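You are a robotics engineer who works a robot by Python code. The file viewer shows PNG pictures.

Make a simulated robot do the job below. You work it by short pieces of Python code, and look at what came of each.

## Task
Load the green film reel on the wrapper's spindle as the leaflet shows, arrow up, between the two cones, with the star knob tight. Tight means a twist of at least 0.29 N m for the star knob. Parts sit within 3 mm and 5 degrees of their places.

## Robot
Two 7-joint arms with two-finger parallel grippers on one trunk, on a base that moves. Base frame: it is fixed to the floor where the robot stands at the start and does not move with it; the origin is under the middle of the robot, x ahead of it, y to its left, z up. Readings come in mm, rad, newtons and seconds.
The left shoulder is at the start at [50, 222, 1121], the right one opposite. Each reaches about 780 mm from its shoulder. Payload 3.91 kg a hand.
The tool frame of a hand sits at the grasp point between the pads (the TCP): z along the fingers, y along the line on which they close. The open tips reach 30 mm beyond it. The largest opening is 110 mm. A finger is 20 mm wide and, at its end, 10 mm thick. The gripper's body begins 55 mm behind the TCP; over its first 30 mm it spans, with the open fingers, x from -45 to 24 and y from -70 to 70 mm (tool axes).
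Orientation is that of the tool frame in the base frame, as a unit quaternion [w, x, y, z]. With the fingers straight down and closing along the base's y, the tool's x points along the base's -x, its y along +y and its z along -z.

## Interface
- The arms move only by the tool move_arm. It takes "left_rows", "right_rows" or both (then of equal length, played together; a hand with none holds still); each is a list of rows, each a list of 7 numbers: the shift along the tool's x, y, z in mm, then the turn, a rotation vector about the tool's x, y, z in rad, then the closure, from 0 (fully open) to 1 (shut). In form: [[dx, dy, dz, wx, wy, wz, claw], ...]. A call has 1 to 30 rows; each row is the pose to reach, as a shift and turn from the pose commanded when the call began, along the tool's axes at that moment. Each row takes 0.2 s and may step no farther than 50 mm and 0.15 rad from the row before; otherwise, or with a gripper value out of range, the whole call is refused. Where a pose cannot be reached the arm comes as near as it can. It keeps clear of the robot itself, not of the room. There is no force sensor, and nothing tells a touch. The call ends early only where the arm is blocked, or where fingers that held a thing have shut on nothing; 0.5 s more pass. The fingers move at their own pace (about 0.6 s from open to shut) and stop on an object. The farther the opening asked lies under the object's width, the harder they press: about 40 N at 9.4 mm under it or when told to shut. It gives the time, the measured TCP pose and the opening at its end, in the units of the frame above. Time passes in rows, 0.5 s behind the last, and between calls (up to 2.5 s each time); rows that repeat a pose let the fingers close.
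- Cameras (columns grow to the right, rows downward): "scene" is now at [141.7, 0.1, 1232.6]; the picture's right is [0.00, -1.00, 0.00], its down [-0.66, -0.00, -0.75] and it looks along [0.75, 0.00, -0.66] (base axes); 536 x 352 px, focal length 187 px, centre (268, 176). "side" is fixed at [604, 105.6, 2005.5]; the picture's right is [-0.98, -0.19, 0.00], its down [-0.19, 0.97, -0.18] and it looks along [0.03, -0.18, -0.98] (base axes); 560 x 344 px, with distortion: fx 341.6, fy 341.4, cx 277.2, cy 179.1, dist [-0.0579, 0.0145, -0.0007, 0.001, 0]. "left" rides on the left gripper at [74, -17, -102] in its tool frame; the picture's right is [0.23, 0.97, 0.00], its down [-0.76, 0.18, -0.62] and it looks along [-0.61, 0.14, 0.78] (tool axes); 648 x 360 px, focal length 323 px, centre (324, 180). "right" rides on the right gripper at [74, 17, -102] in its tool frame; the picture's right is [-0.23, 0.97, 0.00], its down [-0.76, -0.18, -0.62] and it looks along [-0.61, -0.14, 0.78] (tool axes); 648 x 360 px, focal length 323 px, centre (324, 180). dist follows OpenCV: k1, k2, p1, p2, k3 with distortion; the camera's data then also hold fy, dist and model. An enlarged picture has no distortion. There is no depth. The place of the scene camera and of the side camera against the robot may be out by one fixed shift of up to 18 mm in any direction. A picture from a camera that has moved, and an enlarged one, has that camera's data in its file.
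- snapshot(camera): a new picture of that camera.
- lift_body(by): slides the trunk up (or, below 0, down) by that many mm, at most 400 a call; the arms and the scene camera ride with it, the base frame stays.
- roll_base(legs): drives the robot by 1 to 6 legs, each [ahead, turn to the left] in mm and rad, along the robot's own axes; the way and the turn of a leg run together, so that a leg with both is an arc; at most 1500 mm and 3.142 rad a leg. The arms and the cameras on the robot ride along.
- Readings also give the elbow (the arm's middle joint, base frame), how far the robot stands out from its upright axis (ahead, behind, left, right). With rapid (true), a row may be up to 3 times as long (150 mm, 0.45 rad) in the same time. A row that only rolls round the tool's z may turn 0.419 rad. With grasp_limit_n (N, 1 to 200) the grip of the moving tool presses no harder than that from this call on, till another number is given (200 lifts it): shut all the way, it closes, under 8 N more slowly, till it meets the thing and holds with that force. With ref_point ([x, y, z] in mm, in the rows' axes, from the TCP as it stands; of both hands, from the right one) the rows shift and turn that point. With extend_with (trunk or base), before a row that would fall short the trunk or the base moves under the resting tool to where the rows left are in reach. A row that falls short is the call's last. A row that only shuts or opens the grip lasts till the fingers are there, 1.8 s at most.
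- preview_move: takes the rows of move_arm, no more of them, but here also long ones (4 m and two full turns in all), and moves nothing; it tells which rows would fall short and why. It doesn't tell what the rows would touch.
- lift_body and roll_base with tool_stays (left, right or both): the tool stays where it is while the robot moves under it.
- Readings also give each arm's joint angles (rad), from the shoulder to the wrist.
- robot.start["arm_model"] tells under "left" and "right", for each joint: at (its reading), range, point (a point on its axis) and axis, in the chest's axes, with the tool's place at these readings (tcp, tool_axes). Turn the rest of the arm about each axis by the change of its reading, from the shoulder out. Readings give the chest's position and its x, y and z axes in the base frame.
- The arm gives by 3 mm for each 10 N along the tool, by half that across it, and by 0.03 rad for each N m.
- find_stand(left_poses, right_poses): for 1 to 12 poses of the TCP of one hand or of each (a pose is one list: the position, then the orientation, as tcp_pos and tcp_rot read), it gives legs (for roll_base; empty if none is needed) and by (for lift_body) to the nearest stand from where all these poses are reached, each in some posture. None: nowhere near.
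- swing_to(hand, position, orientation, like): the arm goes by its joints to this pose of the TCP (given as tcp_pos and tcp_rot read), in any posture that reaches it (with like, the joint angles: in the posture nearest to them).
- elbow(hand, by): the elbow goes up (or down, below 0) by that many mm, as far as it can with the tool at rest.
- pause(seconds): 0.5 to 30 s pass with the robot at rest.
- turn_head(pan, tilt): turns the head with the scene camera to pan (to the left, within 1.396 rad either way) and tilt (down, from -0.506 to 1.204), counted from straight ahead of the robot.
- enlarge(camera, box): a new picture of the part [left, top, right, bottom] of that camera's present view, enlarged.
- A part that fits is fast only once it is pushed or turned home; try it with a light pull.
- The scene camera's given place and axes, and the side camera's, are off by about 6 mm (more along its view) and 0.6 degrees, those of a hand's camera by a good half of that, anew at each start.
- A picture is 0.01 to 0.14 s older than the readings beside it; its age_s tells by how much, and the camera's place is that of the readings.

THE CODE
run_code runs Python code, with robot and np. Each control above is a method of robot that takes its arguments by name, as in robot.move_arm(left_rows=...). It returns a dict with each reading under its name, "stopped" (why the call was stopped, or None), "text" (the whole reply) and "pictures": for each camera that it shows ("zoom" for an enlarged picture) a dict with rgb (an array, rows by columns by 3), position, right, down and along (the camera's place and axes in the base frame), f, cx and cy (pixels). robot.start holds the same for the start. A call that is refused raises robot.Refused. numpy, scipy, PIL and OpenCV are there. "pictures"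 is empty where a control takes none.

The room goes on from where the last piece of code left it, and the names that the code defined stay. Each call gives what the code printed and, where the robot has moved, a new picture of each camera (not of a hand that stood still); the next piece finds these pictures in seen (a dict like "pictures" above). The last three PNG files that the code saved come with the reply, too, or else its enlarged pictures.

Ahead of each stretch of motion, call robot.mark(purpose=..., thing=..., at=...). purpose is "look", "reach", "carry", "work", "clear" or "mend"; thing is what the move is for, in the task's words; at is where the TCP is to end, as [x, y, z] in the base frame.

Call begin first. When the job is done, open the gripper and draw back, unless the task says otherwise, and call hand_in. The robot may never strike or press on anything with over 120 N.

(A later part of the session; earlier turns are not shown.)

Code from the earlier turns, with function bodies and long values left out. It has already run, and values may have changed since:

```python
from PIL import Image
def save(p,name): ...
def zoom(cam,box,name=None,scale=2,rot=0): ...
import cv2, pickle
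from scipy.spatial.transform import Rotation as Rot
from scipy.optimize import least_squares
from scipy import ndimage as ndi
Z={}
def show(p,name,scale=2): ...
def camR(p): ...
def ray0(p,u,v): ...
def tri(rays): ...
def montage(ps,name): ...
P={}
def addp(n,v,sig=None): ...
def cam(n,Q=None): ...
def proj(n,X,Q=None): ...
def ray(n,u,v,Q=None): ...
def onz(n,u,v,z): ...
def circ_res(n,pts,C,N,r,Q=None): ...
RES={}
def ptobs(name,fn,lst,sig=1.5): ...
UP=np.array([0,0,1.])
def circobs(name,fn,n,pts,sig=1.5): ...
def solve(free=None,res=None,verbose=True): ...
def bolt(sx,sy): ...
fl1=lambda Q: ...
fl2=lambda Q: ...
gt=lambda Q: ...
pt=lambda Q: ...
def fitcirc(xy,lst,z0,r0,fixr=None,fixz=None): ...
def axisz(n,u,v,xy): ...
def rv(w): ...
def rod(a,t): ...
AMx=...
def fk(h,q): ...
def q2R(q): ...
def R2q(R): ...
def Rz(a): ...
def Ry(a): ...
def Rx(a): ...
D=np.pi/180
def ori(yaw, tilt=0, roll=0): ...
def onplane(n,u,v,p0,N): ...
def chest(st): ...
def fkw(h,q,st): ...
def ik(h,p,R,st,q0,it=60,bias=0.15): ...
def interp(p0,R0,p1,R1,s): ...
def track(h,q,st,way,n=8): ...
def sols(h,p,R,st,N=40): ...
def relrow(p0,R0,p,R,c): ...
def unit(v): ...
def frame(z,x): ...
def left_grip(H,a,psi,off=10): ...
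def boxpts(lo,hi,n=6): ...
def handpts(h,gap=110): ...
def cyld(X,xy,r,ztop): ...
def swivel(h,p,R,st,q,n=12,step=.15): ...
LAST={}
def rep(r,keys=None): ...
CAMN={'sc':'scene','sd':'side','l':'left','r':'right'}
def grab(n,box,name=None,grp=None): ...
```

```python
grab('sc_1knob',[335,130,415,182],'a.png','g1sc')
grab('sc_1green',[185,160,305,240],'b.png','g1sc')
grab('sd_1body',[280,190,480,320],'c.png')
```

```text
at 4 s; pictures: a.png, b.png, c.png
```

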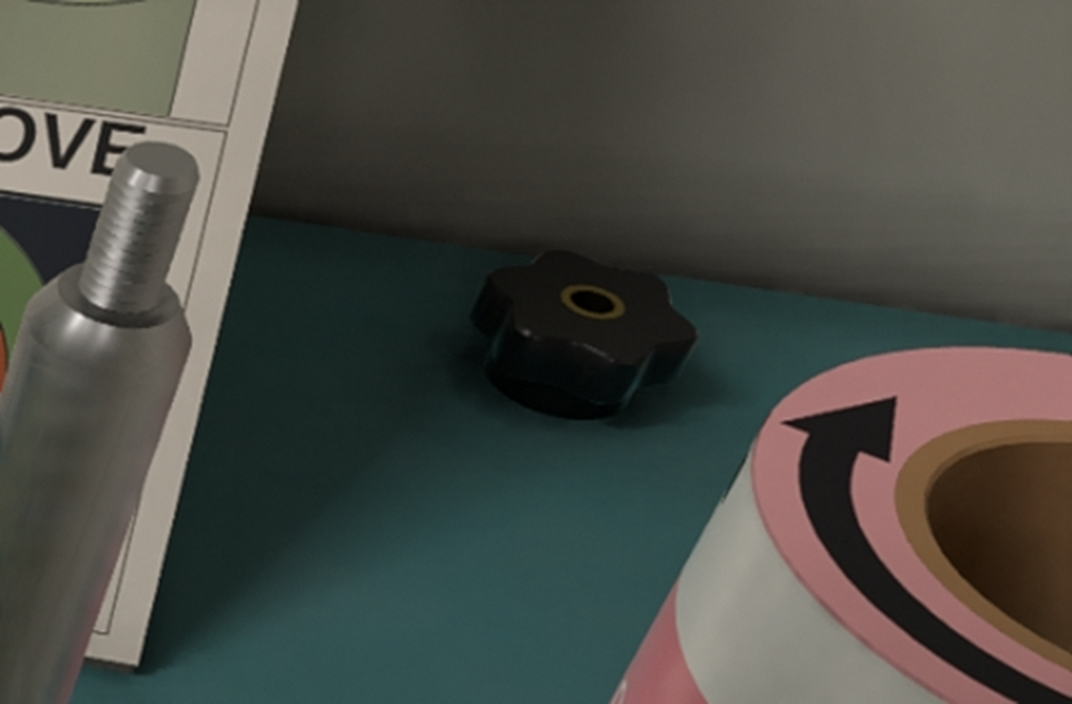

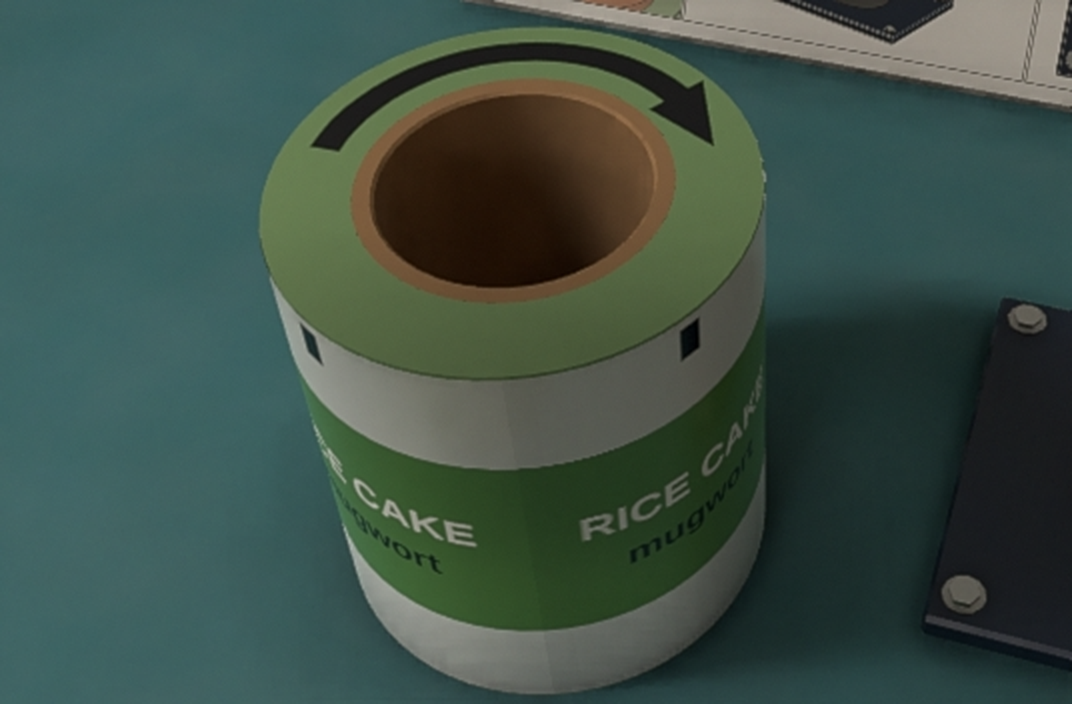

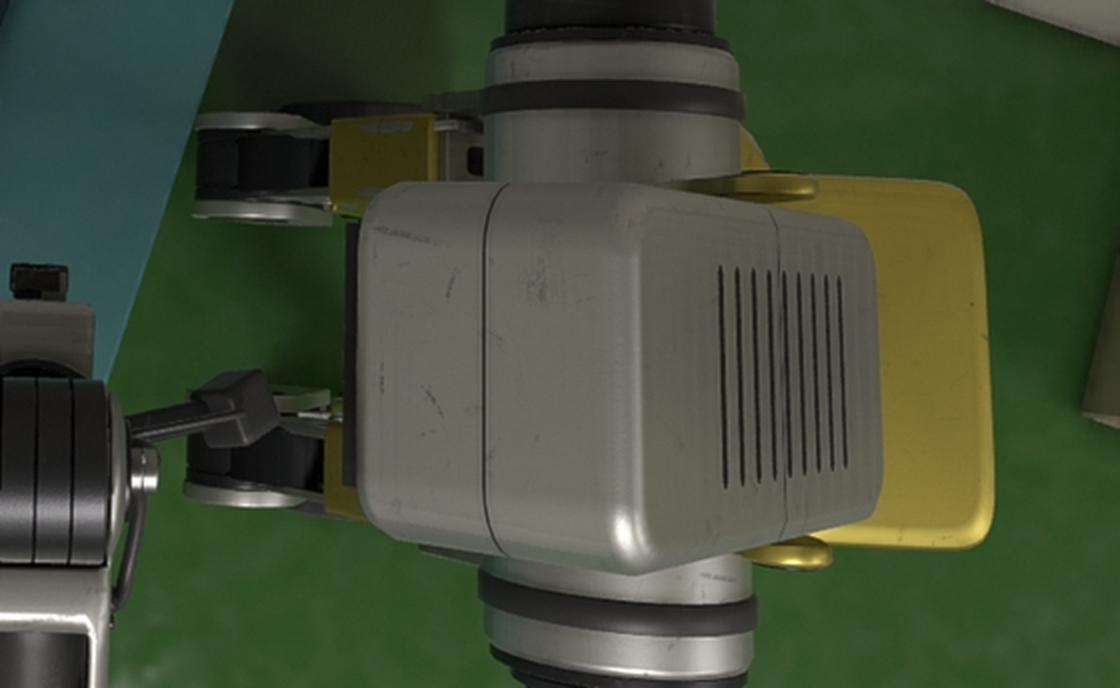

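```python
ptobs('bNR1',bolt(-1,-1),[('sc_1plate',619,653)],1)
ptobs('bNL1',bolt(-1,1),[('sc_1plate',267,565),('l_1plate',1125,169)],1)
ptobs('bFR1',bolt(1,-1),[('sc_1plate',613,437),('l_1plate',522,272),('r_1plate',589,121)],1)
ptobs('bFL1',bolt(1,1),[('sc_1plate',311,372),('l_1plate',1001,497),('r_1plate',1065,150)],1)
tipf=lambda Q:np.r_[Q['sp'],Q['ztip']]
ptobs('tip1',tipf,[('sc_1knob',160,161),('l_1plate',295,647),('r_1plate',1219,113)],2)
addp('knob',[1021,-228,825]); ptobs('knob',lambda Q:Q['knob'],[('sd_knob',528,314),('sc_1knob',593,302),('r_1cone',1058,560)])
zr=lambda k:(lambda Q:np.r_[Q[k],Q['zreel']])
ptobs('pa1b',zr('pa1'),[('sc_1knob',897,396),('r_1plate',257,543)])
ptobs('pa2b',zr('pa2'),[('r_1plate',68,127)])
ptobs('pa3b',zr('pa3'),[('sc_1knob',779,422),('r_1plate',349,491)])
ptobs('ga1b',zr('ga1'),[('sc_1green',714,147),('l_1green',363,409)])
ptobs('ga2b',zr('ga2'),[('sc_1green',310,146),('l_1green',891,517)])
circobs('gl1',gt,'l_1green',[(301,370),(636,70),(973,370),(636,669)])
circobs('gsc1',gt,'sc_1green',[(259,220),(530,27),(763,180),(485,379)])
circobs('fl2r1',fl2,'r_1cone',[(77,245),(240,109),(473,305)])
circobs('fl1sc1',fl1,'sc_1cone',[(528,165),(640,71),(700,452),(900,602),(900,161)])
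solve()
def sizes():
    print('green bottom',fitcirc(P['green'],[('sc_1green',[(540,694),(420,660),(700,635)])],790,34,fixr=P['rreel'][0]))
    print('core',fitcirc(P['green'],[('l_1green',[(445,392),(828,392),(636,226),(636,561)])],938,38,fixz=P['zreel'][0]))
    print('collar top',fitcirc(P['sp'],[('sc_plate',[(462,250),(615,250),(539,296)]),('l_plate',[(536,442),(688,455),(612,395)]),('l_1plate',[(860,260),(770,176),(719,220)])],830,18))
sizes()
```

```text
cam_scene (array([-3.35, -0.49, -9.09]), array([-12.1,  -9.1,   5.7])) +- [1.83 1.92 2.78]
cam_side (array([ 7.53,  5.07, -0.58]), array([-1.6,  6.9,  0.4])) +- [2.74 2.45 2.87]
cam_left (array([1.59, 0.67, 8.29]), array([1.2, 7.3, 4.3])) +- [1.75 1.64 2.84]
cam_right (array([-2.02,  0.68, -2.69]), array([3.1, 0.8, 6.7])) +- [1.97 1.73 2.82]
sp [709.644   1.918] +- [2.36 1.89]
plate [794.717  -0.147  58.771  73.63 ] +- [3.07 0.   0.2 ]
ztip [1040.325] +- [2.71]
c1 [ 537.452 -342.944] +- [2.43 2.18]
c2 [ 930.289 -421.412] +- [3.04 2.55]
zhub [829.278] +- [3.06]
zfl [809.69] +- [3.07]
rfl [49.664] +- [0.15]
zreel [930.914] +- [2.86]
pa1 [ 822.912 -186.374] +- [2.62 2.12]
pa2 [ 715.819 -219.622] +- [2.49 2.07]
pa3 [ 810.809 -160.517] +- [2.58 2.08]
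ga1 [705.303 165.57 ] +- [2.3  1.87]
ga2 [690.165 276.954] +- [2.29 1.92]
green [683.76  217.048] +- [2.27 1.87]
pink [ 775.293 -215.679] +- [2.57 2.11]
rreel [67.885] +- [0.21]
g0sc (array([ 0.15, -0.19,  0.18]), array([-0.1,  0.4,  0.4])) +- [0.61 0.62 0.57]
g0l (array([ 0.17, -0.06,  0.15]), array([-0.6, -0.4,  0.1])) +- [0.63 0.64 0.61]
g0r (array([ 0.13, -0.07,  0.28]), array([0.3, 0.4, 0.4])) +- [0.62 0.62 0.61]
g1sc (array([-0.2 ,  0.18, -0.16]), array([ 0.4, -0. , -0.3])) +- [0.61 0.62 0.57]
g1l (array([-0.02,  0.26, -0.32]), array([ 1.5,  1. , -0. ])) +- [0.62 0.65 0.62]
g1r (array([-0.18, -0.14, -0.13]), array([ 0.4, -0.1, -0.9])) +- [0.62 0.62 0.6 ]
knob [1035.525 -231.57   809.598] +- [3.09 2.4  3.14]
{'bNR': 0.64, 'bNL': 0.38, 'bFR': 0.43, 'bFL': 0.25, 'tip': 0.31, 'c1': 0.39, 'c2': 0.14, 'fl1sd': 0.6, 'fl1r': 0.35, 'fl1l': 0.41, 'fl1sc': 0.55, 'fl2sd': 0.59, 'fl2r': 0.43, 'fl2sc': 0.15, 'pa1': 0.44, 'pa2': 0.44, 'pa3': 0.67, 'ga1': 0.34, 'ga2': 0.29, 'gsd': 0.2, 'gsc': 0.68, 'psd': 0.37, 'psc': 0.89, 'pr': 0.85, 'bNR1': 0.47, 'bNL1': 0.8, 'bFR1': 0.52, 'bFL1': 0.53, 'tip1': 0.26, 'knob': 0.41, 'pa1b': 0.49, 'pa2b': 0.05, 'pa3b': 0.29, 'ga1b': 0.25, 'ga2b': 0.4, 'gl1': 0.33, 'gsc1': 0.58, 'fl2r1': 0.31, 'fl1sc1': 2.69}
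green bottom (array([782.9,  67.9]), np.float64(0.8))
core (array([930.9,  38.5]), np.float64(3.1))
collar top (array([817. ,  18.9]), np.float64(1.9))
at 4 s; pictures: none, as the robot has not moved
```

```python
grab('l_1f',[130,55,520,275],'a.png','g1l')
grab('r_1f',[130,55,520,275],'b.png','g1r')
T1={h:(np.array(LAST[h+'_tcp_pos']),q2R(LAST[h+'_tcp_rot'])) for h in ('left','right')}
print(LAST['left_tcp_rot'],LAST['right_tcp_rot'])
def overlay(n,curves,name,dots=None,gain=1):
    im=np.clip(cv2.resize(np.asarray(Z[n]['rgb']).astype(np.uint8),None,fx=2,fy=2,interpolation=cv2.INTER_CUBIC).astype(float)*gain,0,255).astype(np.uint8)
    for c in curves:
        uv=proj(n,c)-.5
        for q in uv:
            if np.abs(q).max()<5000: cv2.circle(im,tuple(np.round(q*16).astype(int)),14,(0,255,255),-1,cv2.LINE_AA,4)
    if dots is not None:
        for q in proj(n,dots)-.5:
            if np.abs(q).max()<5000: cv2.drawMarker(im,tuple(np.round(q).astype(int)),(255,255,0),cv2.MARKER_CROSS,12,1)
    Image.fromarray(im).save(name)
tp=np.array([[x,y,30] for x in (-10,10) for y in (-55,55)])
for n,h,f in (('l_1f','left','a.png'),('r_1f','right','b.png')):
    p,R=T1[h]; overlay(n,[],f,p+tp@R.T,1.5); print(proj(n,p+tp@R.T))
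    print('cam in tool',R.T@(Z[n]['position']-p),(R.T@camR(Z[n])).T)
```

```text
[0.001, -0.072, 0.997, -0.001] [0.001, -0.071, 0.997, 0.0]
[[ 212.197  220.77 ]
 [ 983.554  369.535]
 [ 209.117   76.276]
 [1045.401  253.89 ]]
cam in tool [  73.464  -18.929 -101.896] [[ 0.227  0.974  0.001]
 [-0.762  0.178 -0.622]
 [-0.606  0.14   0.783]]
[[ 330.916  365.705]
 [1048.912  219.898]
 [ 274.808  257.553]
 [1048.879   87.178]]
cam in tool [  71.943   16.779 -102.746] [[-0.225  0.974  0.001]
 [-0.764 -0.176 -0.621]
 [-0.605 -0.14   0.784]]
at 4 s; pictures: a.png, b.png
```

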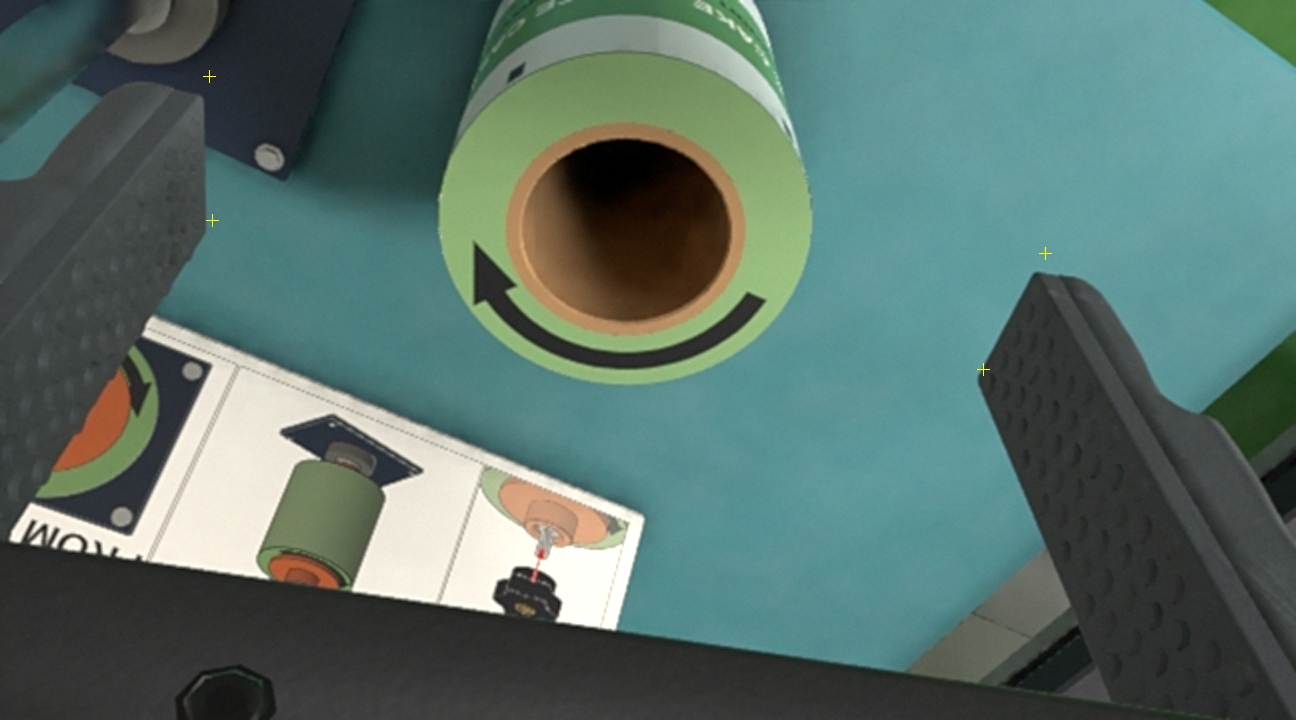

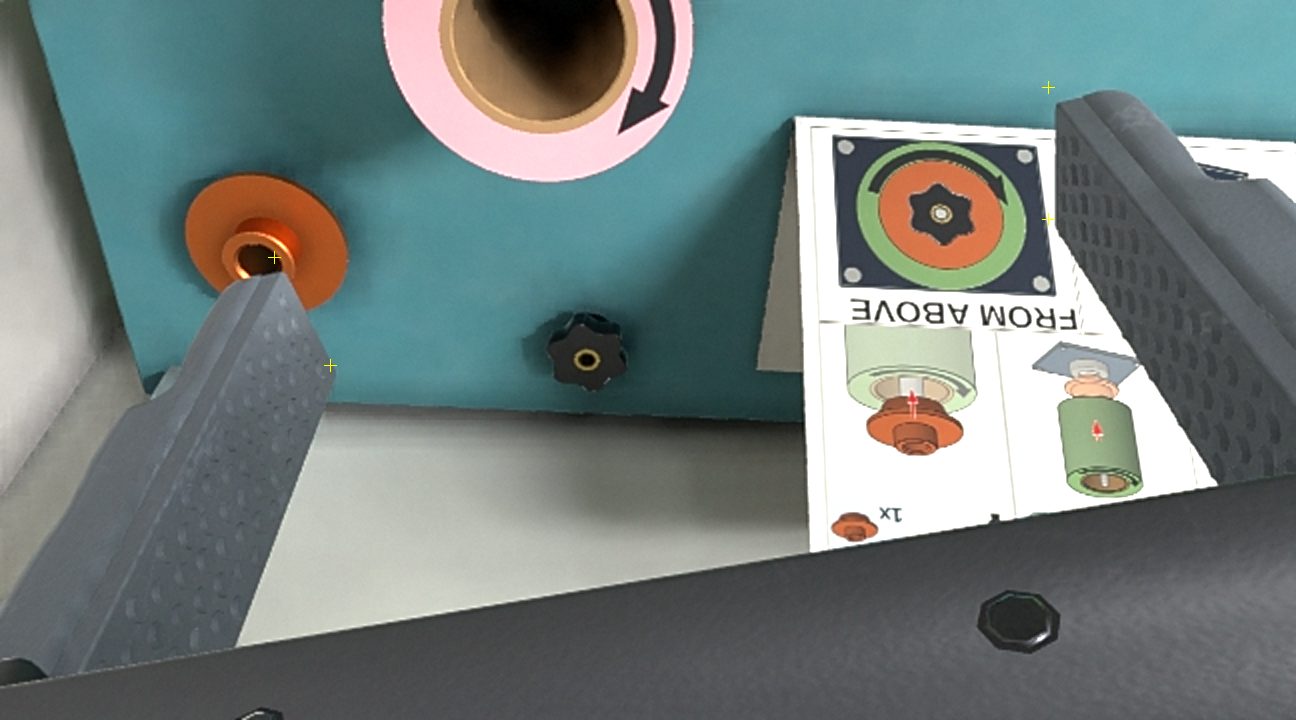

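```python
MOUNT={'left':(np.array([73.6,-17.2,-102.3]),np.array([[.2265,.974,0],[-.7620,.1772,-.6228],[-.6066,.1411,.7823]])),
       'right':(np.array([73.6,17.2,-102.3]),np.array([[-.2265,.974,0],[-.7620,-.1772,-.6228],[-.6066,-.1411,.7823]]))}
def toolpic(n):
    h=CAMN[n.split('_')[0]];p={k:v for k,v in Z[n].items() if k not in('_R','grp')};m=MOUNT[h]
    p.update(position=m[0],right=m[1][0],down=m[1][1],along=m[1][2]);Z[n+'T']=p;return n+'T'
toolpic('l_1f');toolpic('r_1f')
addp('ftip',[9.3,55.2,29.3],[.5,.3,.7])
for i,(sx,sy,l,r_) in enumerate([(-1,-1,(206,232),(334,374)),(-1,1,(978,378),(1057,229)),(1,-1,(203,96),(283,272)),(1,1,(1036,271),(1056,103))]):
    ptobs('ft%d'%i,(lambda sx,sy:lambda Q:Q['ftip']*[sx,sy,1])(sx,sy),[('l_1fT',*l),('r_1fT',*r_)],2)
circobs('fl1sc1',fl1,'sc_1cone',[(528,165),(640,71)])
solve(); sizes()
```

```text
cam_scene (array([ -1.9 ,   0.34, -10.1 ]), array([-13. , -10.2,   4.9])) +- [0.93 1.13 1.11]
cam_side (array([ 8.75,  4.54, -0.73]), array([-1.4,  6.9, -0.7])) +- [1.9  1.75 1.69]
cam_left (array([ 1.14, -1.34,  7.26]), array([0.9, 7.6, 3.8])) +- [0.33 0.5  0.93]
cam_right (array([-3.16,  0.68, -2.97]), array([3.7, 1. , 5.7])) +- [0.3  0.5  0.97]
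sp [708.49    0.974] +- [0.89 0.61]
plate [794.121  -0.146  58.806  73.685] +- [1.65 0.   0.16]
ztip [1040.01] +- [1.28]
c1 [ 536.541 -344.361] +- [0.82 0.8 ]
c2 [ 929.836 -422.521] +- [1.4  1.09]
zhub [828.557] +- [1.64]
zfl [808.961] +- [1.64]
rfl [49.763] +- [0.12]
zreel [930.378] +- [1.43]
pa1 [ 822.151 -187.276] +- [1.06 0.7 ]
pa2 [ 715.003 -220.697] +- [0.91 0.65]
pa3 [ 810.01 -161.42] +- [1.03 0.68]
ga1 [704.026 164.72 ] +- [0.9  0.75]
ga2 [688.762 276.185] +- [0.94 0.92]
green [682.411 216.22 ] +- [0.88 0.8 ]
pink [ 774.494 -216.691] +- [1.   0.69]
rreel [67.936] +- [0.17]
g0sc (array([ 0.05, -0.18,  0.08]), array([-0.1, -0. , -0.1])) +- [0.59 0.6  0.57]
g0l (array([ 0.44, -0.18,  0.07]), array([-0.9, -0.7,  0.2])) +- [0.62 0.63 0.58]
g0r (array([-0.12, -0.2 ,  0.38]), array([0.1, 0.6, 0.3])) +- [0.59 0.61 0.59]
g1sc (array([-0.1 ,  0.18, -0.06]), array([0.4, 0.4, 0.2])) +- [0.59 0.6  0.57]
g1l (array([ 0.28,  0.39, -0.18]), array([1.6, 0.8, 0.2])) +- [0.58 0.61 0.55]
g1r (array([-0.51, -0.02, -0.28]), array([ 0.5,  0.1, -0.7])) +- [0.6  0.56 0.55]
knob [1035.095 -232.369  808.517] +- [1.56 0.99 1.83]
ftip [ 9.505 55.19  29.195] +- [0.12 0.29 0.67]
{'bNR': 0.67, 'bNL': 0.42, 'bFR': 0.43, 'bFL': 0.28, 'tip': 0.19, 'c1': 0.38, 'c2': 0.12, 'fl1sd': 0.41, 'fl1r': 0.42, 'fl1l': 0.45, 'fl1sc': 0.54, 'fl2sd': 0.51, 'fl2r': 0.37, 'fl2sc': 0.07, 'pa1': 0.44, 'pa2': 0.44, 'pa3': 0.69, 'ga1': 0.34, 'ga2': 0.33, 'gsd': 0.2, 'gsc': 0.57, 'psd': 0.37, 'psc': 0.85, 'pr': 0.77, 'bNR1': 0.27, 'bNL1': 0.71, 'bFR1': 0.5, 'bFL1': 0.52, 'tip1': 0.45, 'knob': 0.26, 'pa1b': 0.4, 'pa2b': 0.02, 'pa3b': 0.3, 'ga1b': 0.27, 'ga2b': 0.4, 'gl1': 0.33, 'gsc1': 0.56, 'fl2r1': 0.27, 'fl1sc1': 0.25, 'ft0': 0.4, 'ft1': 0.36, 'ft2': 0.21, 'ft3': 0.26}
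green bottom (array([781.9,  67.9]), np.float64(0.7))
core (array([930.4,  38.6]), np.float64(3.1))
collar top (array([816.4,  19. ]), np.float64(1.9))
at 4 s; pictures: none, as the robot has not moved
```

```python
CMD={h:[np.array(LAST[h+'_tcp_pos'],float),q2R(LAST[h+'_tcp_rot']),0.0] for h in ('left','right')}
HIST={'left':[],'right':[]}
def meas(h): return np.array(LAST[h+'_tcp_pos'],float),q2R(LAST[h+'_tcp_rot'])
def claw(gap): return float(np.clip(1-gap/110,0,1))
def dense(h,way,blend=40):
    # way: list of (p,R,claw); returns dense samples with rounded corners
    p0,R0,c0=CMD[h];Ps=[p0];Qs=[Rot.from_matrix(R0).as_quat()];Cs=[c0]
    for p,R,c in way:
        p=np.array(p,float);R=R0 if R is None else R;c=c0 if c is None else c
        L=max(np.linalg.norm(p-p0),330*np.linalg.norm(Rot.from_matrix(R0.T@R).as_rotvec()),2)
        for s in np.linspace(0,1,int(L)+1)[1:]:
            pp,RR=interp(p0,R0,p,R,s);q=Rot.from_matrix(RR).as_quat()
            Ps.append(pp);Qs.append(q if q@Qs[-1]>0 else -q);Cs.append(c0+(c-c0)*s)
        p0,R0,c0=p,R,c
    A=np.c_[Ps,Qs,Cs]
    if len(way)>1 and blend:
        B=A.copy();n=len(A)
        for i in range(n):
            k=min(blend,i,n-1-i);B[i]=A[i-k:i+k+1].mean(0)
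        A=B
    return A
def timing(A,v,w):
    rr=Rot.from_quat(A[:,3:7]);d=np.maximum(np.linalg.norm(np.diff(A[:,:3],axis=0),axis=1)/v,(rr[:-1].inv()*rr[1:]).magnitude()/w)+1e-6
    return np.r_[0,np.cumsum(d)]
def prof(n):
    w=np.minimum(1,np.minimum(np.arange(1,n+1),np.arange(n,0,-1))/2.5);return np.cumsum(w)/w.sum(),w.sum()
def plan(ways,v=45,w=.135,blend=40,nmin=1):
    As={h:dense(h,x,blend) for h,x in ways.items()};Ts={h:timing(A,v,w) for h,A in As.items()}
    n=nmin
    while prof(n)[1]<max(T[-1] for T in Ts.values()): n+=1
    out={}
    for h,A in As.items():
        t=prof(n)[0]*Ts[h][-1];S=np.stack([np.interp(t,Ts[h],A[:,j]) for j in range(8)],1)
        out[h]=[(s[:3],Rot.from_quat(s[3:7]).as_matrix(),float(np.clip(s[7],0,1))) for s in S]
    return out
def rows_of(pl): return {h+'_rows':[relrow(CMD[h][0],CMD[h][1],*x) for x in L] for h,L in pl.items()}
def status(hs):
    for h in hs:
        p,R=meas(h);e=p-CMD[h][0];w=Rot.from_matrix(R@CMD[h][1].T).as_rotvec();HIST[h].append(np.r_[e,w*1000])
        print(h,'tcp',p,'err',e.round(1),'mrad',(w*1000).round(0),'gap',LAST[h+'_finger_gap'],'q',LAST[h+'_joint angles'],'elbow',LAST[h+'_elbow'])
def play(pl,check=True,**kw):
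    rows=rows_of(pl)
    if check:
        t=robot.preview_move(**rows)['text']
        if 'every row is in reach' not in t: print('PREVIEW:',t); raise RuntimeError('not moved')
    r=robot.move_arm(**rows,**kw);LAST.update({k:v for k,v in r.items() if k!='pictures'})
    for h,L in pl.items(): CMD[h]=list(L[-1])
    print('t',r['clock'],'rows',len(L),'stopped',r['stopped'],'chest',r.get('chest position'));status(pl)
    if r['stopped'] or 'short' in r['text']: print(r['text']); raise RuntimeError('stopped')
    return r
def go(v=45,w=.135,blend=40,nmin=1,kw={},**ways): return play(plan(ways,v,w,blend,nmin),**kw)
def grip(h,c,**kw): return play({h:[(CMD[h][0],CMD[h][1],c)]},check=False,**kw)
def mark(purpose,thing,at): robot.mark(purpose=purpose,thing=thing,at=[float(round(x,1)) for x in at])
c1=P['c1']
mark('reach','lower cone',np.r_[c1,842])
r=go(right=[(np.r_[c1,960],ori(8),claw(72)),(np.r_[c1,885],None,None)],blend=70)
```

```text
t 7.1 rows 13 stopped None chest [243.0, 83.2, 1122.6]
right tcp [ 535.7 -345.4  885.4] err [-0.8 -1.   0.4] mrad [ 2.  4. -2.] gap 71.5 q [0.7, 2.035, -1.157, 2.171, 1.663, -1.054, 0.195] elbow [293.9, -412.3, 1215.7]
at 7 s; pictures: scene, right, side
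```

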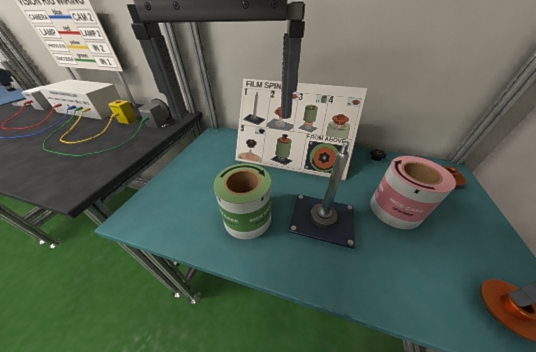

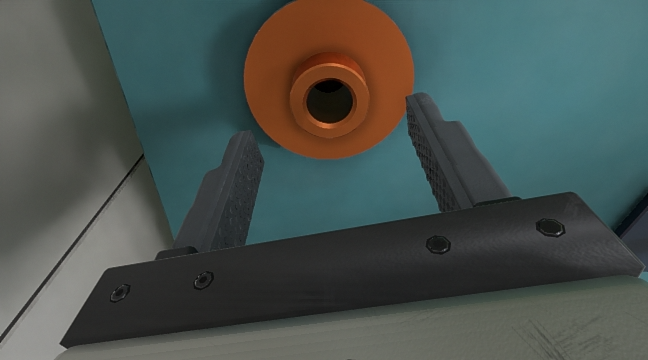

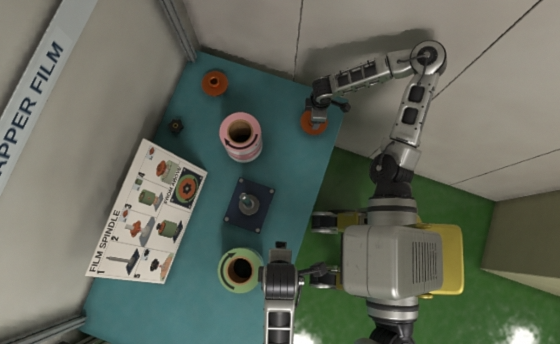

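```python
def circle(C,N,r,n=90,a0=0,a1=360):
    N=unit(N);u=unit(np.cross(N,[0,1,0]) if abs(N[1])<.9 else np.cross(N,[1,0,0]))*-1;v=np.cross(N,u);t=np.linspace(a0,a1,n,endpoint=False)*D
    return np.array(C)+r*(np.outer(np.cos(t),u)+np.outer(np.sin(t),v))
def edges(n,C,N,r,win=12,num=60,thr=4):
    im=ndi.gaussian_filter(np.asarray(Z[n]['rgb']).astype(float),(0.8,0.8,0));uv=proj(n,circle(C,N,r,num));tg=np.roll(uv,-1,0)-np.roll(uv,1,0);out=[]
    for q,t in zip(uv,tg):
        nn=unit([t[1],-t[0]]);s=np.arange(-win,win+.01,.5);pp=(q+np.outer(s,nn))/2-.5
        if pp.min()<1 or pp[:,0].max()>im.shape[1]-2 or pp[:,1].max()>im.shape[0]-2: continue
        V=np.stack([ndi.map_coordinates(im[...,c],[pp[:,1],pp[:,0]],order=1) for c in range(3)],1)
        g=np.linalg.norm(ndi.gaussian_filter1d(V,2,axis=0,order=1),axis=1)*4;i=g.argmax()
        if g[i]>thr and 1<i<len(s)-2: out.append(q+s[i]*nn)
    return np.array(out)
grab('r_2cone',[185,0,485,170],None,'g2r')
e=edges('r_2cone',*fl1(P),win=14);print(len(e),circ_res('r_2cone',e,*fl1(P)).round())
overlay('r_2cone',[circle(*fl1(P)),circle(np.r_[c1,P['zhub']],UP,14.7),circle(np.r_[c1,P['zhub']-2],UP,12.7),circle(np.r_[c1,P['zhub']-1],UP,22)],'a.png',gain=1.3)
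```

```text
51 [ -3.  -3.  -3.  -4.  -5.  -5.  -6.  -6.  -7.  -7.  -8.  -8.   6.  10. -10. -10. -11. -10. -11. -12. -11. -12. -12. -12. -12.  -9.  -6.  -7.  -6.  -4.  -5.
  -4.  -3.  -4.  -3.  -1.  -2.  -1.  -0.  -1.  -1.  -0.  -0.  -1.  -1.  -1.  -2.  -1.  -2.  -3.  -3.]
at 7 s; pictures: a.png
```

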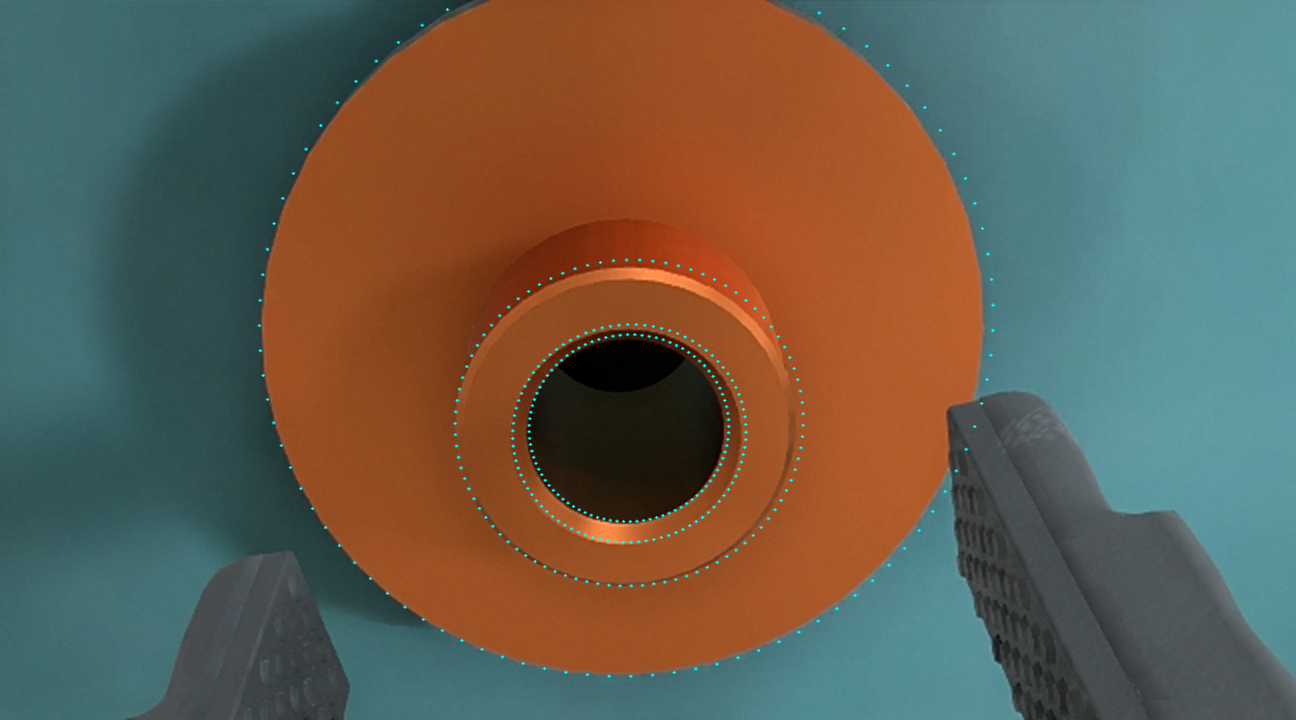

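```python
e2=np.delete(e,[12,13],0)[::3]
circobs('fl1r2',fl1,'r_2cone',e2,2)
solve(verbose=False)
def summary():
    for k in ['cam_scene','cam_side','cam_left','cam_right','sp','ztip','c1','c2','zhub','zfl','rfl','zreel','green','rreel','knob']: print(k,P[k].round(4 if k[:3]=='cam' else 1),end='; ')
    print({k:round(float(np.sqrt(np.mean(RES[k](P)**2))),2) for k in RES if np.sqrt(np.mean(RES[k](P)**2))>1})
summary();print(P['g2r']);sizes()
c1=P['c1'];zg=P['zfl'][0]+32.5
r=go(right=[(np.r_[c1+[.4,.4],zg],None,None)],v=25)
r=grip('right',1.0)
```

```text
cam_scene [-2.117  1.127 -9.872 -0.013 -0.011  0.005]; cam_side [ 8.675  4.898 -1.934 -0.001  0.006 -0.001]; cam_left [ 0.996 -1.335  7.441  0.001  0.009  0.004]; cam_right [-3.232  0.696 -3.016  0.004  0.001  0.005]; sp [709.3   1.3]; ztip [1038.9]; c1 [ 537.3 -345. ]; c2 [ 931.7 -423.2]; zhub [826.7]; zfl [807.]; rfl [49.9]; zreel [928.9]; green [683.  217.1]; rreel [68.1]; knob [1037.  -232.4  806.8]; {}
[-0.717 -0.026  0.93   0.     0.    -0.   ]
green bottom (array([780.1,  68.1]), np.float64(0.8))
core (array([928.9,  38.7]), np.float64(3.1))
collar top (array([814.7,  19. ]), np.float64(1.9))
t 8.3 rows 4 stopped None chest [243.0, 83.2, 1122.6]
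right tcp [ 537.5 -344.7  838.9] err [-0.2 -0.1 -0.6] mrad [ 4.  4. -2.] gap 71.5 q [0.642, 1.943, -1.236, 2.126, 1.552, -0.949, 0.251] elbow [316.1, -419.2, 1196.1]
t 9.3 rows 1 stopped None chest [243.0, 83.2, 1122.5]
right tcp [ 538.8 -346.7  840.1] err [ 1.1 -2.1  0.6] mrad [ 2.  2. -4.] gap 43.6 q [0.642, 1.944, -1.234, 2.126, 1.552, -0.949, 0.251] elbow [317.0, -417.8, 1197.1]
at 9 s; pictures: scene, right, side
```

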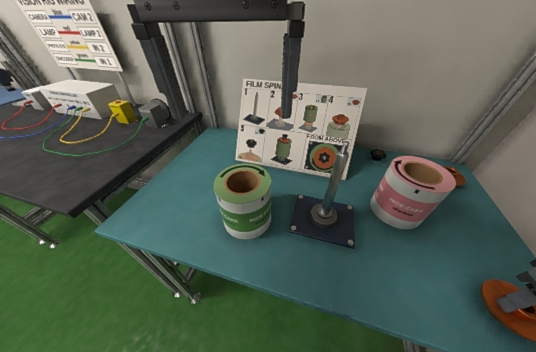

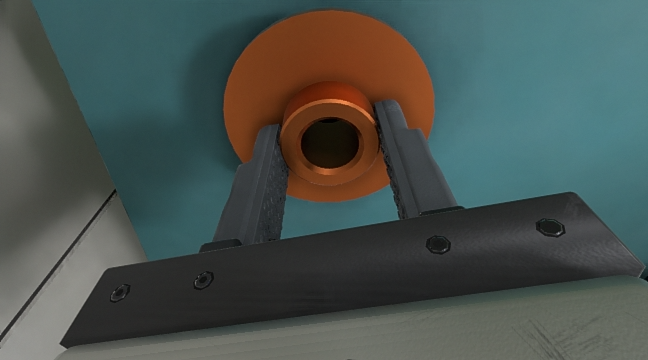

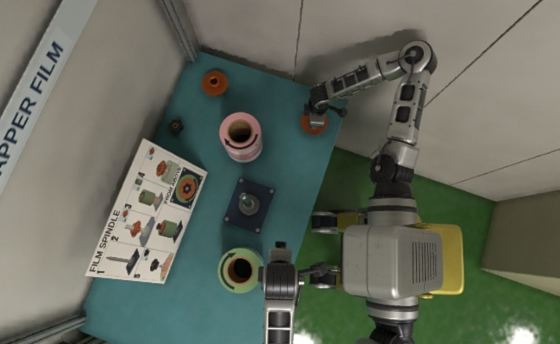

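```python
grab('r_3cone',[130,0,530,220]);n=toolpic('r_3cone')
ZZ=np.array([0,0,1.])
def axis2(v): return unit([v[0],v[1],1])
def fitpose(obsl,C0,N0,verbose=True,sigN=1):
    # obsl: (pic, pts, axial offset, radius)
    B=frame(N0,[1,0,0] if abs(N0[0])<.9 else [0,1,0])
    def F(x):
        N=B@axis2(x[3:]);return np.concatenate([circ_res(n,pts,x[:3]+N*o,N,r) for n,pts,o,r in obsl if len(pts)]+[x[3:]/sigN])
    s=least_squares(F,np.r_[C0,0,0],loss='cauchy',f_scale=1.5,x_scale=[1,1,1,.01,.01])
    if verbose: print('fit',s.x[:3].round(2),(B@axis2(s.x[3:])).round(4),'med res',np.median(np.abs(s.fun)).round(2),'n',len(s.fun),'inl',(np.abs(s.fun)<3).sum())
    return s.x[:3],B@axis2(s.x[3:])
C,N=np.array([0,0,35.5]),ZZ
for win in (14,6):
    C,N=fitpose([(n,edges(n,C+N*o,N,r_,win=win),o,r_) for o,r_ in [(-3,50),(-21,12.75)]],C,N)
overlay(n,[circle(C+N*o,N,r_) for o,r_ in [(-3,50),(-21,12.75),(-22,22)]],'a.png',gain=1.3)
coneR=(C,N)
stA=(243,83.3,8.25,1121.5);TH=40*D
H=np.array([595,150,1130.]);Rh=rod(Rz(5*D)@[1,0,0],90*D)@ori(8);a=Rh[:,2]
pl_,Rl=left_grip(H,a,-15,14)
pR=H-Rh@coneR[0]
PL=plan(dict(right=[(CMD['right'][0]+[0,5,70],None,None),(pR+[-10,-110,-20],Rh,None),(pR,Rh,None)],left=[(pl_-Rl[:,2]*75,Rl,None)]),blend=50)
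from scipy.spatial import cKDTree
CONE=np.vstack([circle([0,0,o],ZZ,r_,36) for o,r_ in [(-23,22),(-3,50),(3,50),(13,35),(24,31)]])
def simulate(pl,st,held={}):
    q={h:np.array(LAST[h+'_joint angles']) for h in ('left','right')};n=len(next(iter(pl.values())))
    for i in range(n):
        X={};s=''
        for h in ('left','right'):
            p,R,c=pl[h][i] if h in pl else CMD[h]
            q[h],e=ik(h,p,R,st,q[h],it=10,bias=.05);pts=fkw(h,q[h],st)[2]
            X[h]=p+np.vstack([handpts(h,110*(1-c))]+([held[h]] if h in held else []))@R.T
            if h in pl:
                arm=np.vstack([np.linspace(pts[1],pts[3],10),np.linspace(pts[3],pts[5],10)]);rng=AMx[h]['rng']
                s+=' %s e%.0f m%.2f '%(h,e,np.minimum(q[h]-rng[:,0],rng[:,1]-q[h]).min())+' '.join('%s%.0f'%(k,min(cyld(X[h],*o),cyld(arm,*o)-60)) for k,o in OBST.items())+' tab%.0f'%(X[h][:,2].min()-780)+' elb'+str(pts[3].round())
        print(i,s,'hands %.0f'%cKDTree(X['left']).query(X['right'])[0].min())
    print(q)
OBST={'sp':(P['sp'],12,1039),'gr':(P['green'],68,929),'pk':(P['pink'],68,929)}
simulate(PL,stA,{'right':CONE+coneR[0]})
print(robot.preview_move(**rows_of(PL))['text'])
Rp=ori(-33,50);pp=np.r_[P['sp'],814.7+23]-Rp[:,2]*14
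print(robot.preview_move(left_rows=[relrow(*CMD['left'][:2],p,R,0) for p,R in [(pl_-Rl[:,2]*75,Rl),(pl_,Rl),(pp+[0,0,250],Rp),(pp-[0,0,10],Rp),(pp-Rp[:,2]*80,Rp)]])['text'])
```

```text
fit [ 0.86 -0.19 36.86] [-0.001 -0.004  1.   ] med res 0.34 n 114 inl 110
fit [ 0.85 -0.18 36.87] [-0.001 -0.004  1.   ] med res 0.46 n 113 inl 110
0  left e0 m0.03 sp184 gr223 pk378 tab367 elb[ 505.  433. 1241.] right e0 m0.35 sp288 gr412 pk134 tab16 elb[ 308. -415. 1207.] hands 406
1  left e0 m0.08 sp185 gr222 pk379 tab365 elb[ 500.  440. 1243.] right e0 m0.32 sp283 gr412 pk136 tab50 elb[ 294. -410. 1218.] hands 398
2  left e0 m0.13 sp186 gr222 pk382 tab363 elb[ 494.  450. 1244.] right e0 m0.31 sp265 gr408 pk134 tab81 elb[ 285. -409. 1219.] hands 375
3  left e0 m0.18 sp188 gr223 pk385 tab361 elb[ 488.  459. 1244.] right e0 m0.32 sp245 gr392 pk120 tab96 elb[ 286. -411. 1212.] hands 360
4  left e0 m0.22 sp190 gr223 pk388 tab360 elb[ 482.  468. 1243.] right e0 m0.33 sp226 gr361 pk110 tab111 elb[ 290. -414. 1203.] hands 342
5  left e0 m0.27 sp193 gr224 pk392 tab359 elb[ 476.  478. 1242.] right e0 m0.33 sp201 gr332 pk106 tab128 elb[ 297. -417. 1194.] hands 322
6  left e0 m0.32 sp197 gr225 pk396 tab358 elb[ 470.  486. 1240.] right e0 m0.33 sp174 gr306 pk109 tab146 elb[ 305. -420. 1184.] hands 304
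7  left e0 m0.36 sp201 gr226 pk399 tab358 elb[ 464.  495. 1237.] right e0 m0.33 sp149 gr278 pk116 tab165 elb[ 315. -423. 1174.] hands 285
8  left e0 m0.41 sp205 gr227 pk404 tab358 elb[ 458.  504. 1233.] right e0 m0.29 sp124 gr253 pk113 tab183 elb[ 327. -425. 1163.] hands 256
9  left e0 m0.46 sp209 gr228 pk408 tab358 elb[ 452.  512. 1230.] right e0 m0.19 sp102 gr232 pk116 tab201 elb[ 341. -426. 1152.] hands 227
10  left e0 m0.51 sp213 gr230 pk413 tab359 elb[ 445.  520. 1227.] right e0 m0.11 sp84 gr213 pk125 tab220 elb[ 358. -425. 1140.] hands 200
11  left e0 m0.56 sp218 gr232 pk419 tab360 elb[ 437.  528. 1224.] right e0 m0.02 sp75 gr197 pk132 tab240 elb[ 378. -423. 1127.] hands 174
12  left e0 m0.58 sp223 gr234 pk425 tab362 elb[ 429.  535. 1221.] right e22 m0.00 sp78 gr188 pk140 tab249 elb[ 401. -417. 1112.] hands 144
13  left e0 m0.55 sp229 gr236 pk431 tab364 elb[ 421.  542. 1218.] right e6 m0.00 sp62 gr173 pk155 tab259 elb[ 438. -403. 1083.] hands 107
14  left e0 m0.51 sp234 gr238 pk437 tab366 elb[ 413.  549. 1216.] right e0 m0.17 sp50 gr160 pk161 tab268 elb[ 479. -378. 1063.] hands 73
15  left e0 m0.49 sp239 gr240 pk442 tab368 elb[ 407.  553. 1214.] right e0 m0.28 sp46 gr156 pk159 tab274 elb[ 511. -355. 1062.] hands 50
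16  left e0 m0.47 sp242 gr241 pk445 tab369 elb[ 403.  556. 1214.] right e0 m0.29 sp46 gr156 pk158 tab277 elb[ 525. -342. 1065.] hands 37
{'left': array([ 2.024,  0.904, -1.294,  2.041, -0.971,  1.236, -0.425]), 'right': array([ 1.198,  0.994, -1.112,  2.221,  2.49 , -0.411,  0.564])}
every row is in reach
every row is in reach
at 9 s; pictures: scene, side, a.png
```

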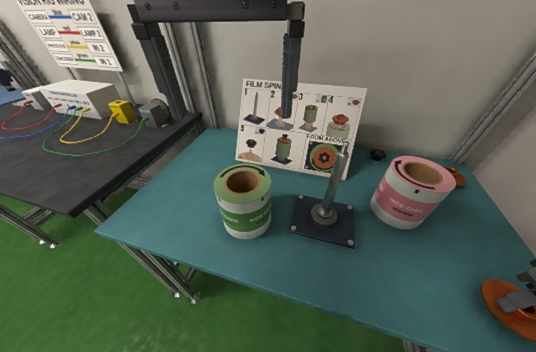

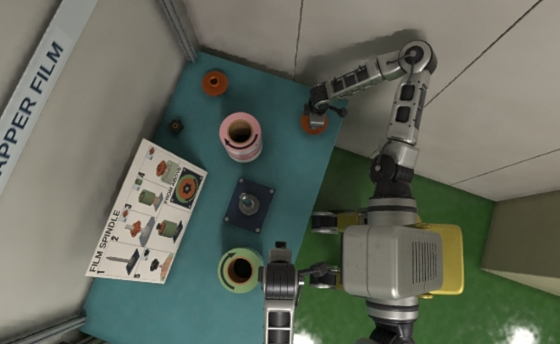

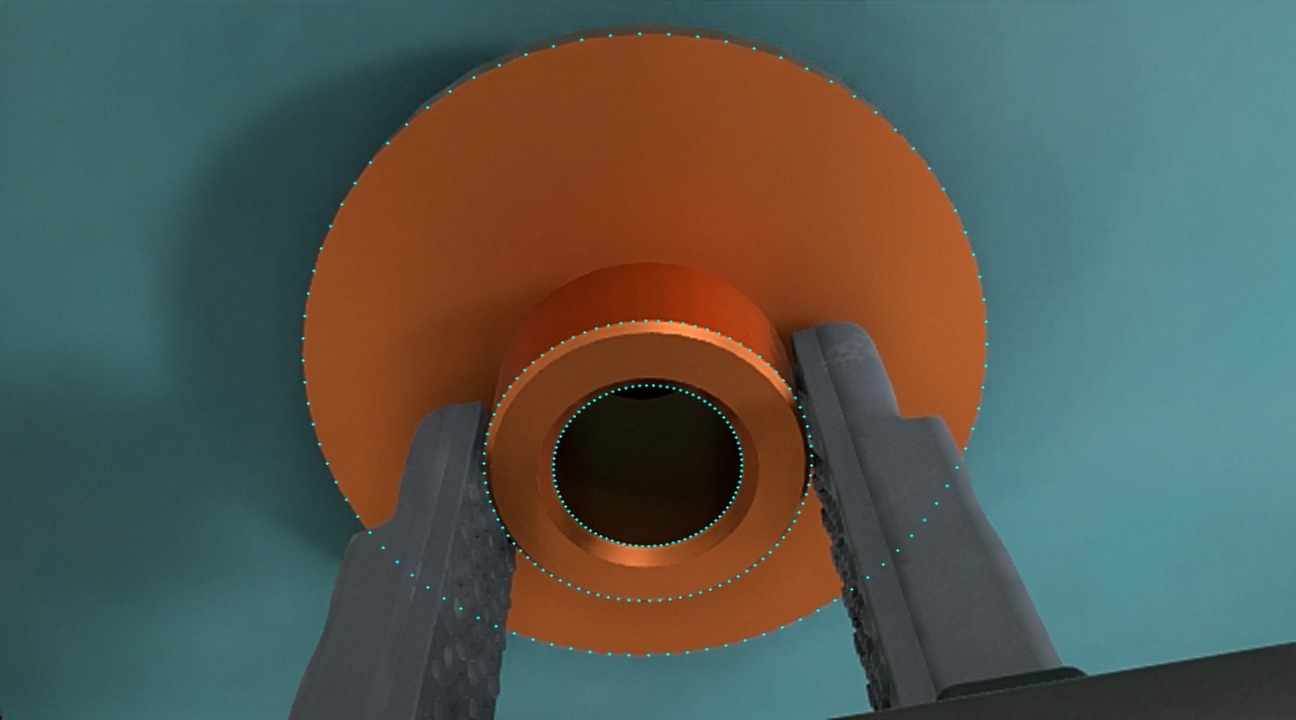

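```python
Rm=rod(Rz(5*D)@[1,0,0],45*D)@ori(8)
PL=plan(dict(right=[(CMD['right'][0]+[3,8,60],None,None),([578,-81,980],Rm,None),(pR,Rh,None)],left=[(pl_-Rl[:,2]*70,Rl,None)]),blend=50)
simulate(PL,stA,{'right':CONE+coneR[0]})
```

```text
0  left e0 m0.03 sp184 gr223 pk378 tab366 elb[ 505.  433. 1241.] right e0 m0.35 sp287 gr412 pk132 tab16 elb[ 309. -415. 1206.] hands 405
1  left e0 m0.08 sp185 gr222 pk379 tab364 elb[ 499.  442. 1243.] right e0 m0.32 sp275 gr412 pk129 tab46 elb[ 299. -412. 1213.] hands 393
2  left e0 m0.14 sp186 gr222 pk382 tab362 elb[ 493.  452. 1243.] right e0 m0.29 sp247 gr388 pk123 tab68 elb[ 298. -414. 1209.] hands 364
3  left e0 m0.19 sp188 gr222 pk385 tab360 elb[ 487.  463. 1242.] right e0 m0.27 sp216 gr359 pk108 tab79 elb[ 307. -418. 1196.] hands 337
4  left e0 m0.25 sp191 gr222 pk389 tab358 elb[ 481.  473. 1240.] right e0 m0.25 sp186 gr319 pk102 tab90 elb[ 321. -422. 1182.] hands 312
5  left e0 m0.30 sp194 gr223 pk393 tab357 elb[ 474.  483. 1238.] right e0 m0.24 sp154 gr276 pk98 tab103 elb[ 338. -424. 1165.] hands 285
6  left e0 m0.36 sp198 gr224 pk397 tab356 elb[ 467.  493. 1234.] right e0 m0.23 sp119 gr236 pk89 tab117 elb[ 358. -425. 1146.] hands 256
7  left e0 m0.41 sp202 gr225 pk401 tab356 elb[ 460.  503. 1230.] right e0 m0.23 sp91 gr197 pk92 tab134 elb[ 381. -422. 1126.] hands 230
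8  left e0 m0.47 sp207 gr226 pk406 tab356 elb[ 453.  513. 1227.] right e0 m0.23 sp73 gr166 pk106 tab157 elb[ 402. -417. 1109.] hands 206
9  left e0 m0.53 sp212 gr228 pk412 tab357 elb[ 445.  522. 1223.] right e0 m0.23 sp67 gr146 pk123 tab182 elb[ 422. -410. 1094.] hands 179
10  left e0 m0.59 sp217 gr230 pk418 tab358 elb[ 436.  531. 1219.] right e0 m0.23 sp71 gr133 pk141 tab208 elb[ 444. -399. 1077.] hands 142
11  left e0 m0.55 sp223 gr232 pk425 tab360 elb[ 428.  539. 1216.] right e0 m0.24 sp56 gr130 pk162 tab236 elb[ 469. -383. 1060.] hands 107
12  left e0 m0.51 sp229 gr235 pk431 tab362 elb[ 419.  546. 1214.] right e0 m0.26 sp47 gr135 pk160 tab257 elb[ 494. -362. 1044.] hands 72
13  left e0 m0.48 sp234 gr237 pk437 tab364 elb[ 411.  552. 1212.] right e0 m0.28 sp45 gr147 pk149 tab270 elb[ 515. -341. 1032.] hands 46
14  left e0 m0.47 sp237 gr238 pk440 tab366 elb[ 407.  554. 1211.] right e0 m0.29 sp46 gr156 pk143 tab277 elb[ 524. -330. 1027.] hands 33
{'left': array([ 2.002,  0.895, -1.28 ,  2.047, -0.991,  1.233, -0.412]), 'right': array([ 0.995,  0.917, -0.871,  2.221,  2.219, -0.514,  0.791])}
at 9 s; pictures: none, as the robot has not moved
```

```python
mark('carry','lower cone',pR)
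r=play(PL)
```

```text
t 10.9 rows 15 stopped stopped in row 7 (right hand): the held thing left the tool; the commanded pose is now the measured one chest [243.2, 83.5, 1122.5]
right tcp [ 566.  -173.   952.7] err [ -33.1 -286.3 -177.5] mrad [-1063.   -93.     5.] gap 0.0 q [0.812, 1.792, -0.913, 2.267, 2.087, -1.159, 0.391] elbow [339.3, -427.9, 1164.6]
left tcp [ 571.   187.6 1183. ] err [ -2.7 -14.7  -9.2] mrad [ 463. -156. -825.] gap 109.9 q [2.053, 0.565, -1.325, 1.766, -0.916, 1.667, -1.225] elbow [468.5, 485.6, 1246.9]
clock: 10.9
left_tcp_pos: [571.0, 187.6, 1183.0]
left_tcp_rot: [-0.059, -0.326, 0.933, -0.142]
left_finger_gap: 109.9
left_joint angles: [2.053, 0.565, -1.325, 1.766, -0.916, 1.667, -1.225]
left_elbow: [468.5, 485.6, 1246.9]
right_tcp_pos: [566.0, -173.0, 952.7]
right_tcp_rot: [-0.006, -0.069, 0.966, 0.249]
right_finger_gap: 0.0
right_joint angles: [0.812, 1.792, -0.913, 2.267, 2.087, -1.159, 0.391]
right_elbow: [339.3, -427.9, 1164.6]
left joints allow a turn about the tool's z of: [1.92, -5.061]
right joints allow a turn about the tool's z of: [3.316, -3.316]
trunk travel left (down, up): [-364.0, 118.0]
robot x, y, heading: [242.6, 84.3, 0.145]
stands out: [397.0, 293.0, 431.0, 581.0]
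chest position: [243.2, 83.5, 1122.5]
chest axes: [[0.9897, 0.1429, -0.0003], [-0.1429, 0.9897, -0.0003], [0.0003, 0.0003, 1.0]]
head pan, tilt: [0.002, 0.728]
stopped in row 7 (right hand): the held thing left the tool; the commanded pose is now the measured one
Traceback (most recent call last):
  File "code33", line 3, in <module>
    r=play(PL)
  File "code28", line 50, in play
    if r['stopped'] or 'short' in r['text']: print(r['text']); raise RuntimeError('stopped')
                                                               ^^^^^^^^^^^^^^^^^^^^^^^^^^^^^
RuntimeError: stopped
at 11 s; pictures: scene, right, left, side
```

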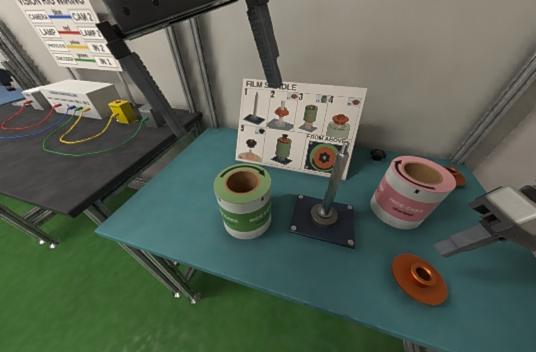

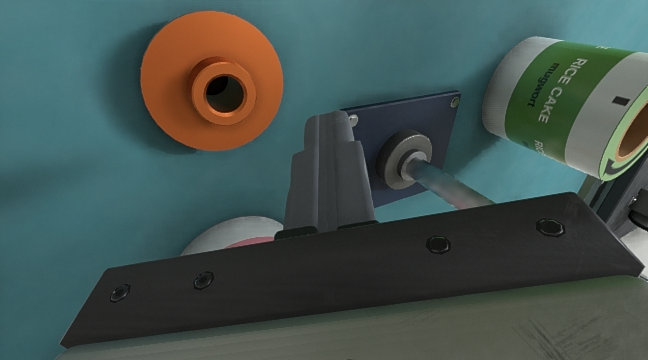

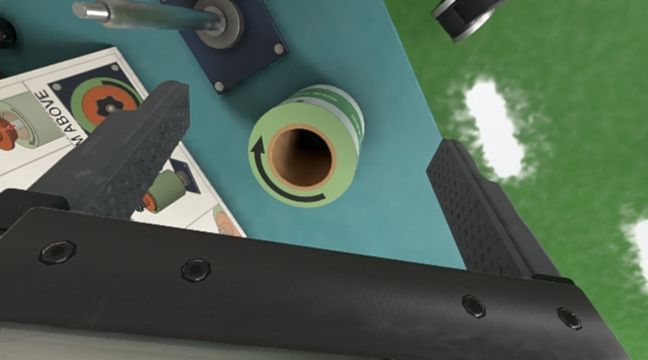

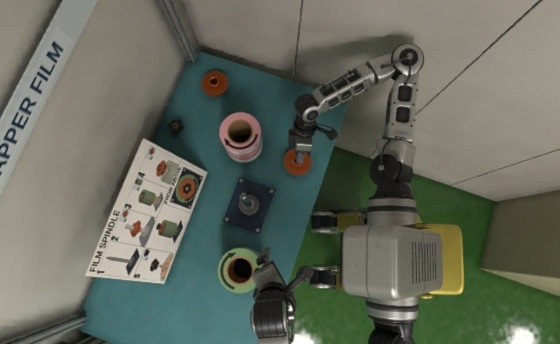

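```python
for h in ('left','right'):
    CMD[h]=[*meas(h),0.0 if h=='left' else 1.0];HIST[h]=[]
grab('r_4cone',[70,0,370,170],None,'g4r');grab('r_4plate',[250,70,560,245],'b.png','g4r')
grab('sc_4cone',[375,248,465,310],None,'g4sc')
X=onz('r_4cone',(222-70)*4.28,93*4.28,827);print(X)
C=np.r_[X[:2],804];N=-UP
for win in (25,10,5):
    C,N=fitpose([('r_4cone',edges('r_4cone',C+N*o,N,r_,win=win),o,r_) for o,r_ in [(-3,50),(-21,12.75)]],C,N)
CC=lambda C,N:[circle(C+N*o,N,r_) for o,r_ in [(-3,50),(-21,12.75),(-22,22)]]
overlay('r_4cone',CC(C,N),'a.png',gain=1.3);overlay('sc_4cone',CC(C,N),'c.png',gain=1.3)
print(proj('r_4plate',[bolt(-1,1)(P),bolt(-1,-1)(P)]))
```

```text
[ 566.832 -188.923  827.   ]
fit [ 569.75 -185.22  802.33] [ 0.002 -0.    -1.   ] med res 0.56 n 112 inl 81
fit [ 569.85 -185.13  802.22] [-0.002 -0.002 -1.   ] med res 0.2 n 122 inl 110
fit [ 569.86 -185.13  802.22] [-0.002 -0.002 -1.   ] med res 0.05 n 122 inl 122
[[865.353 133.321]
 [441.932 212.437]]
at 11 s; pictures: b.png, a.png, c.png
```

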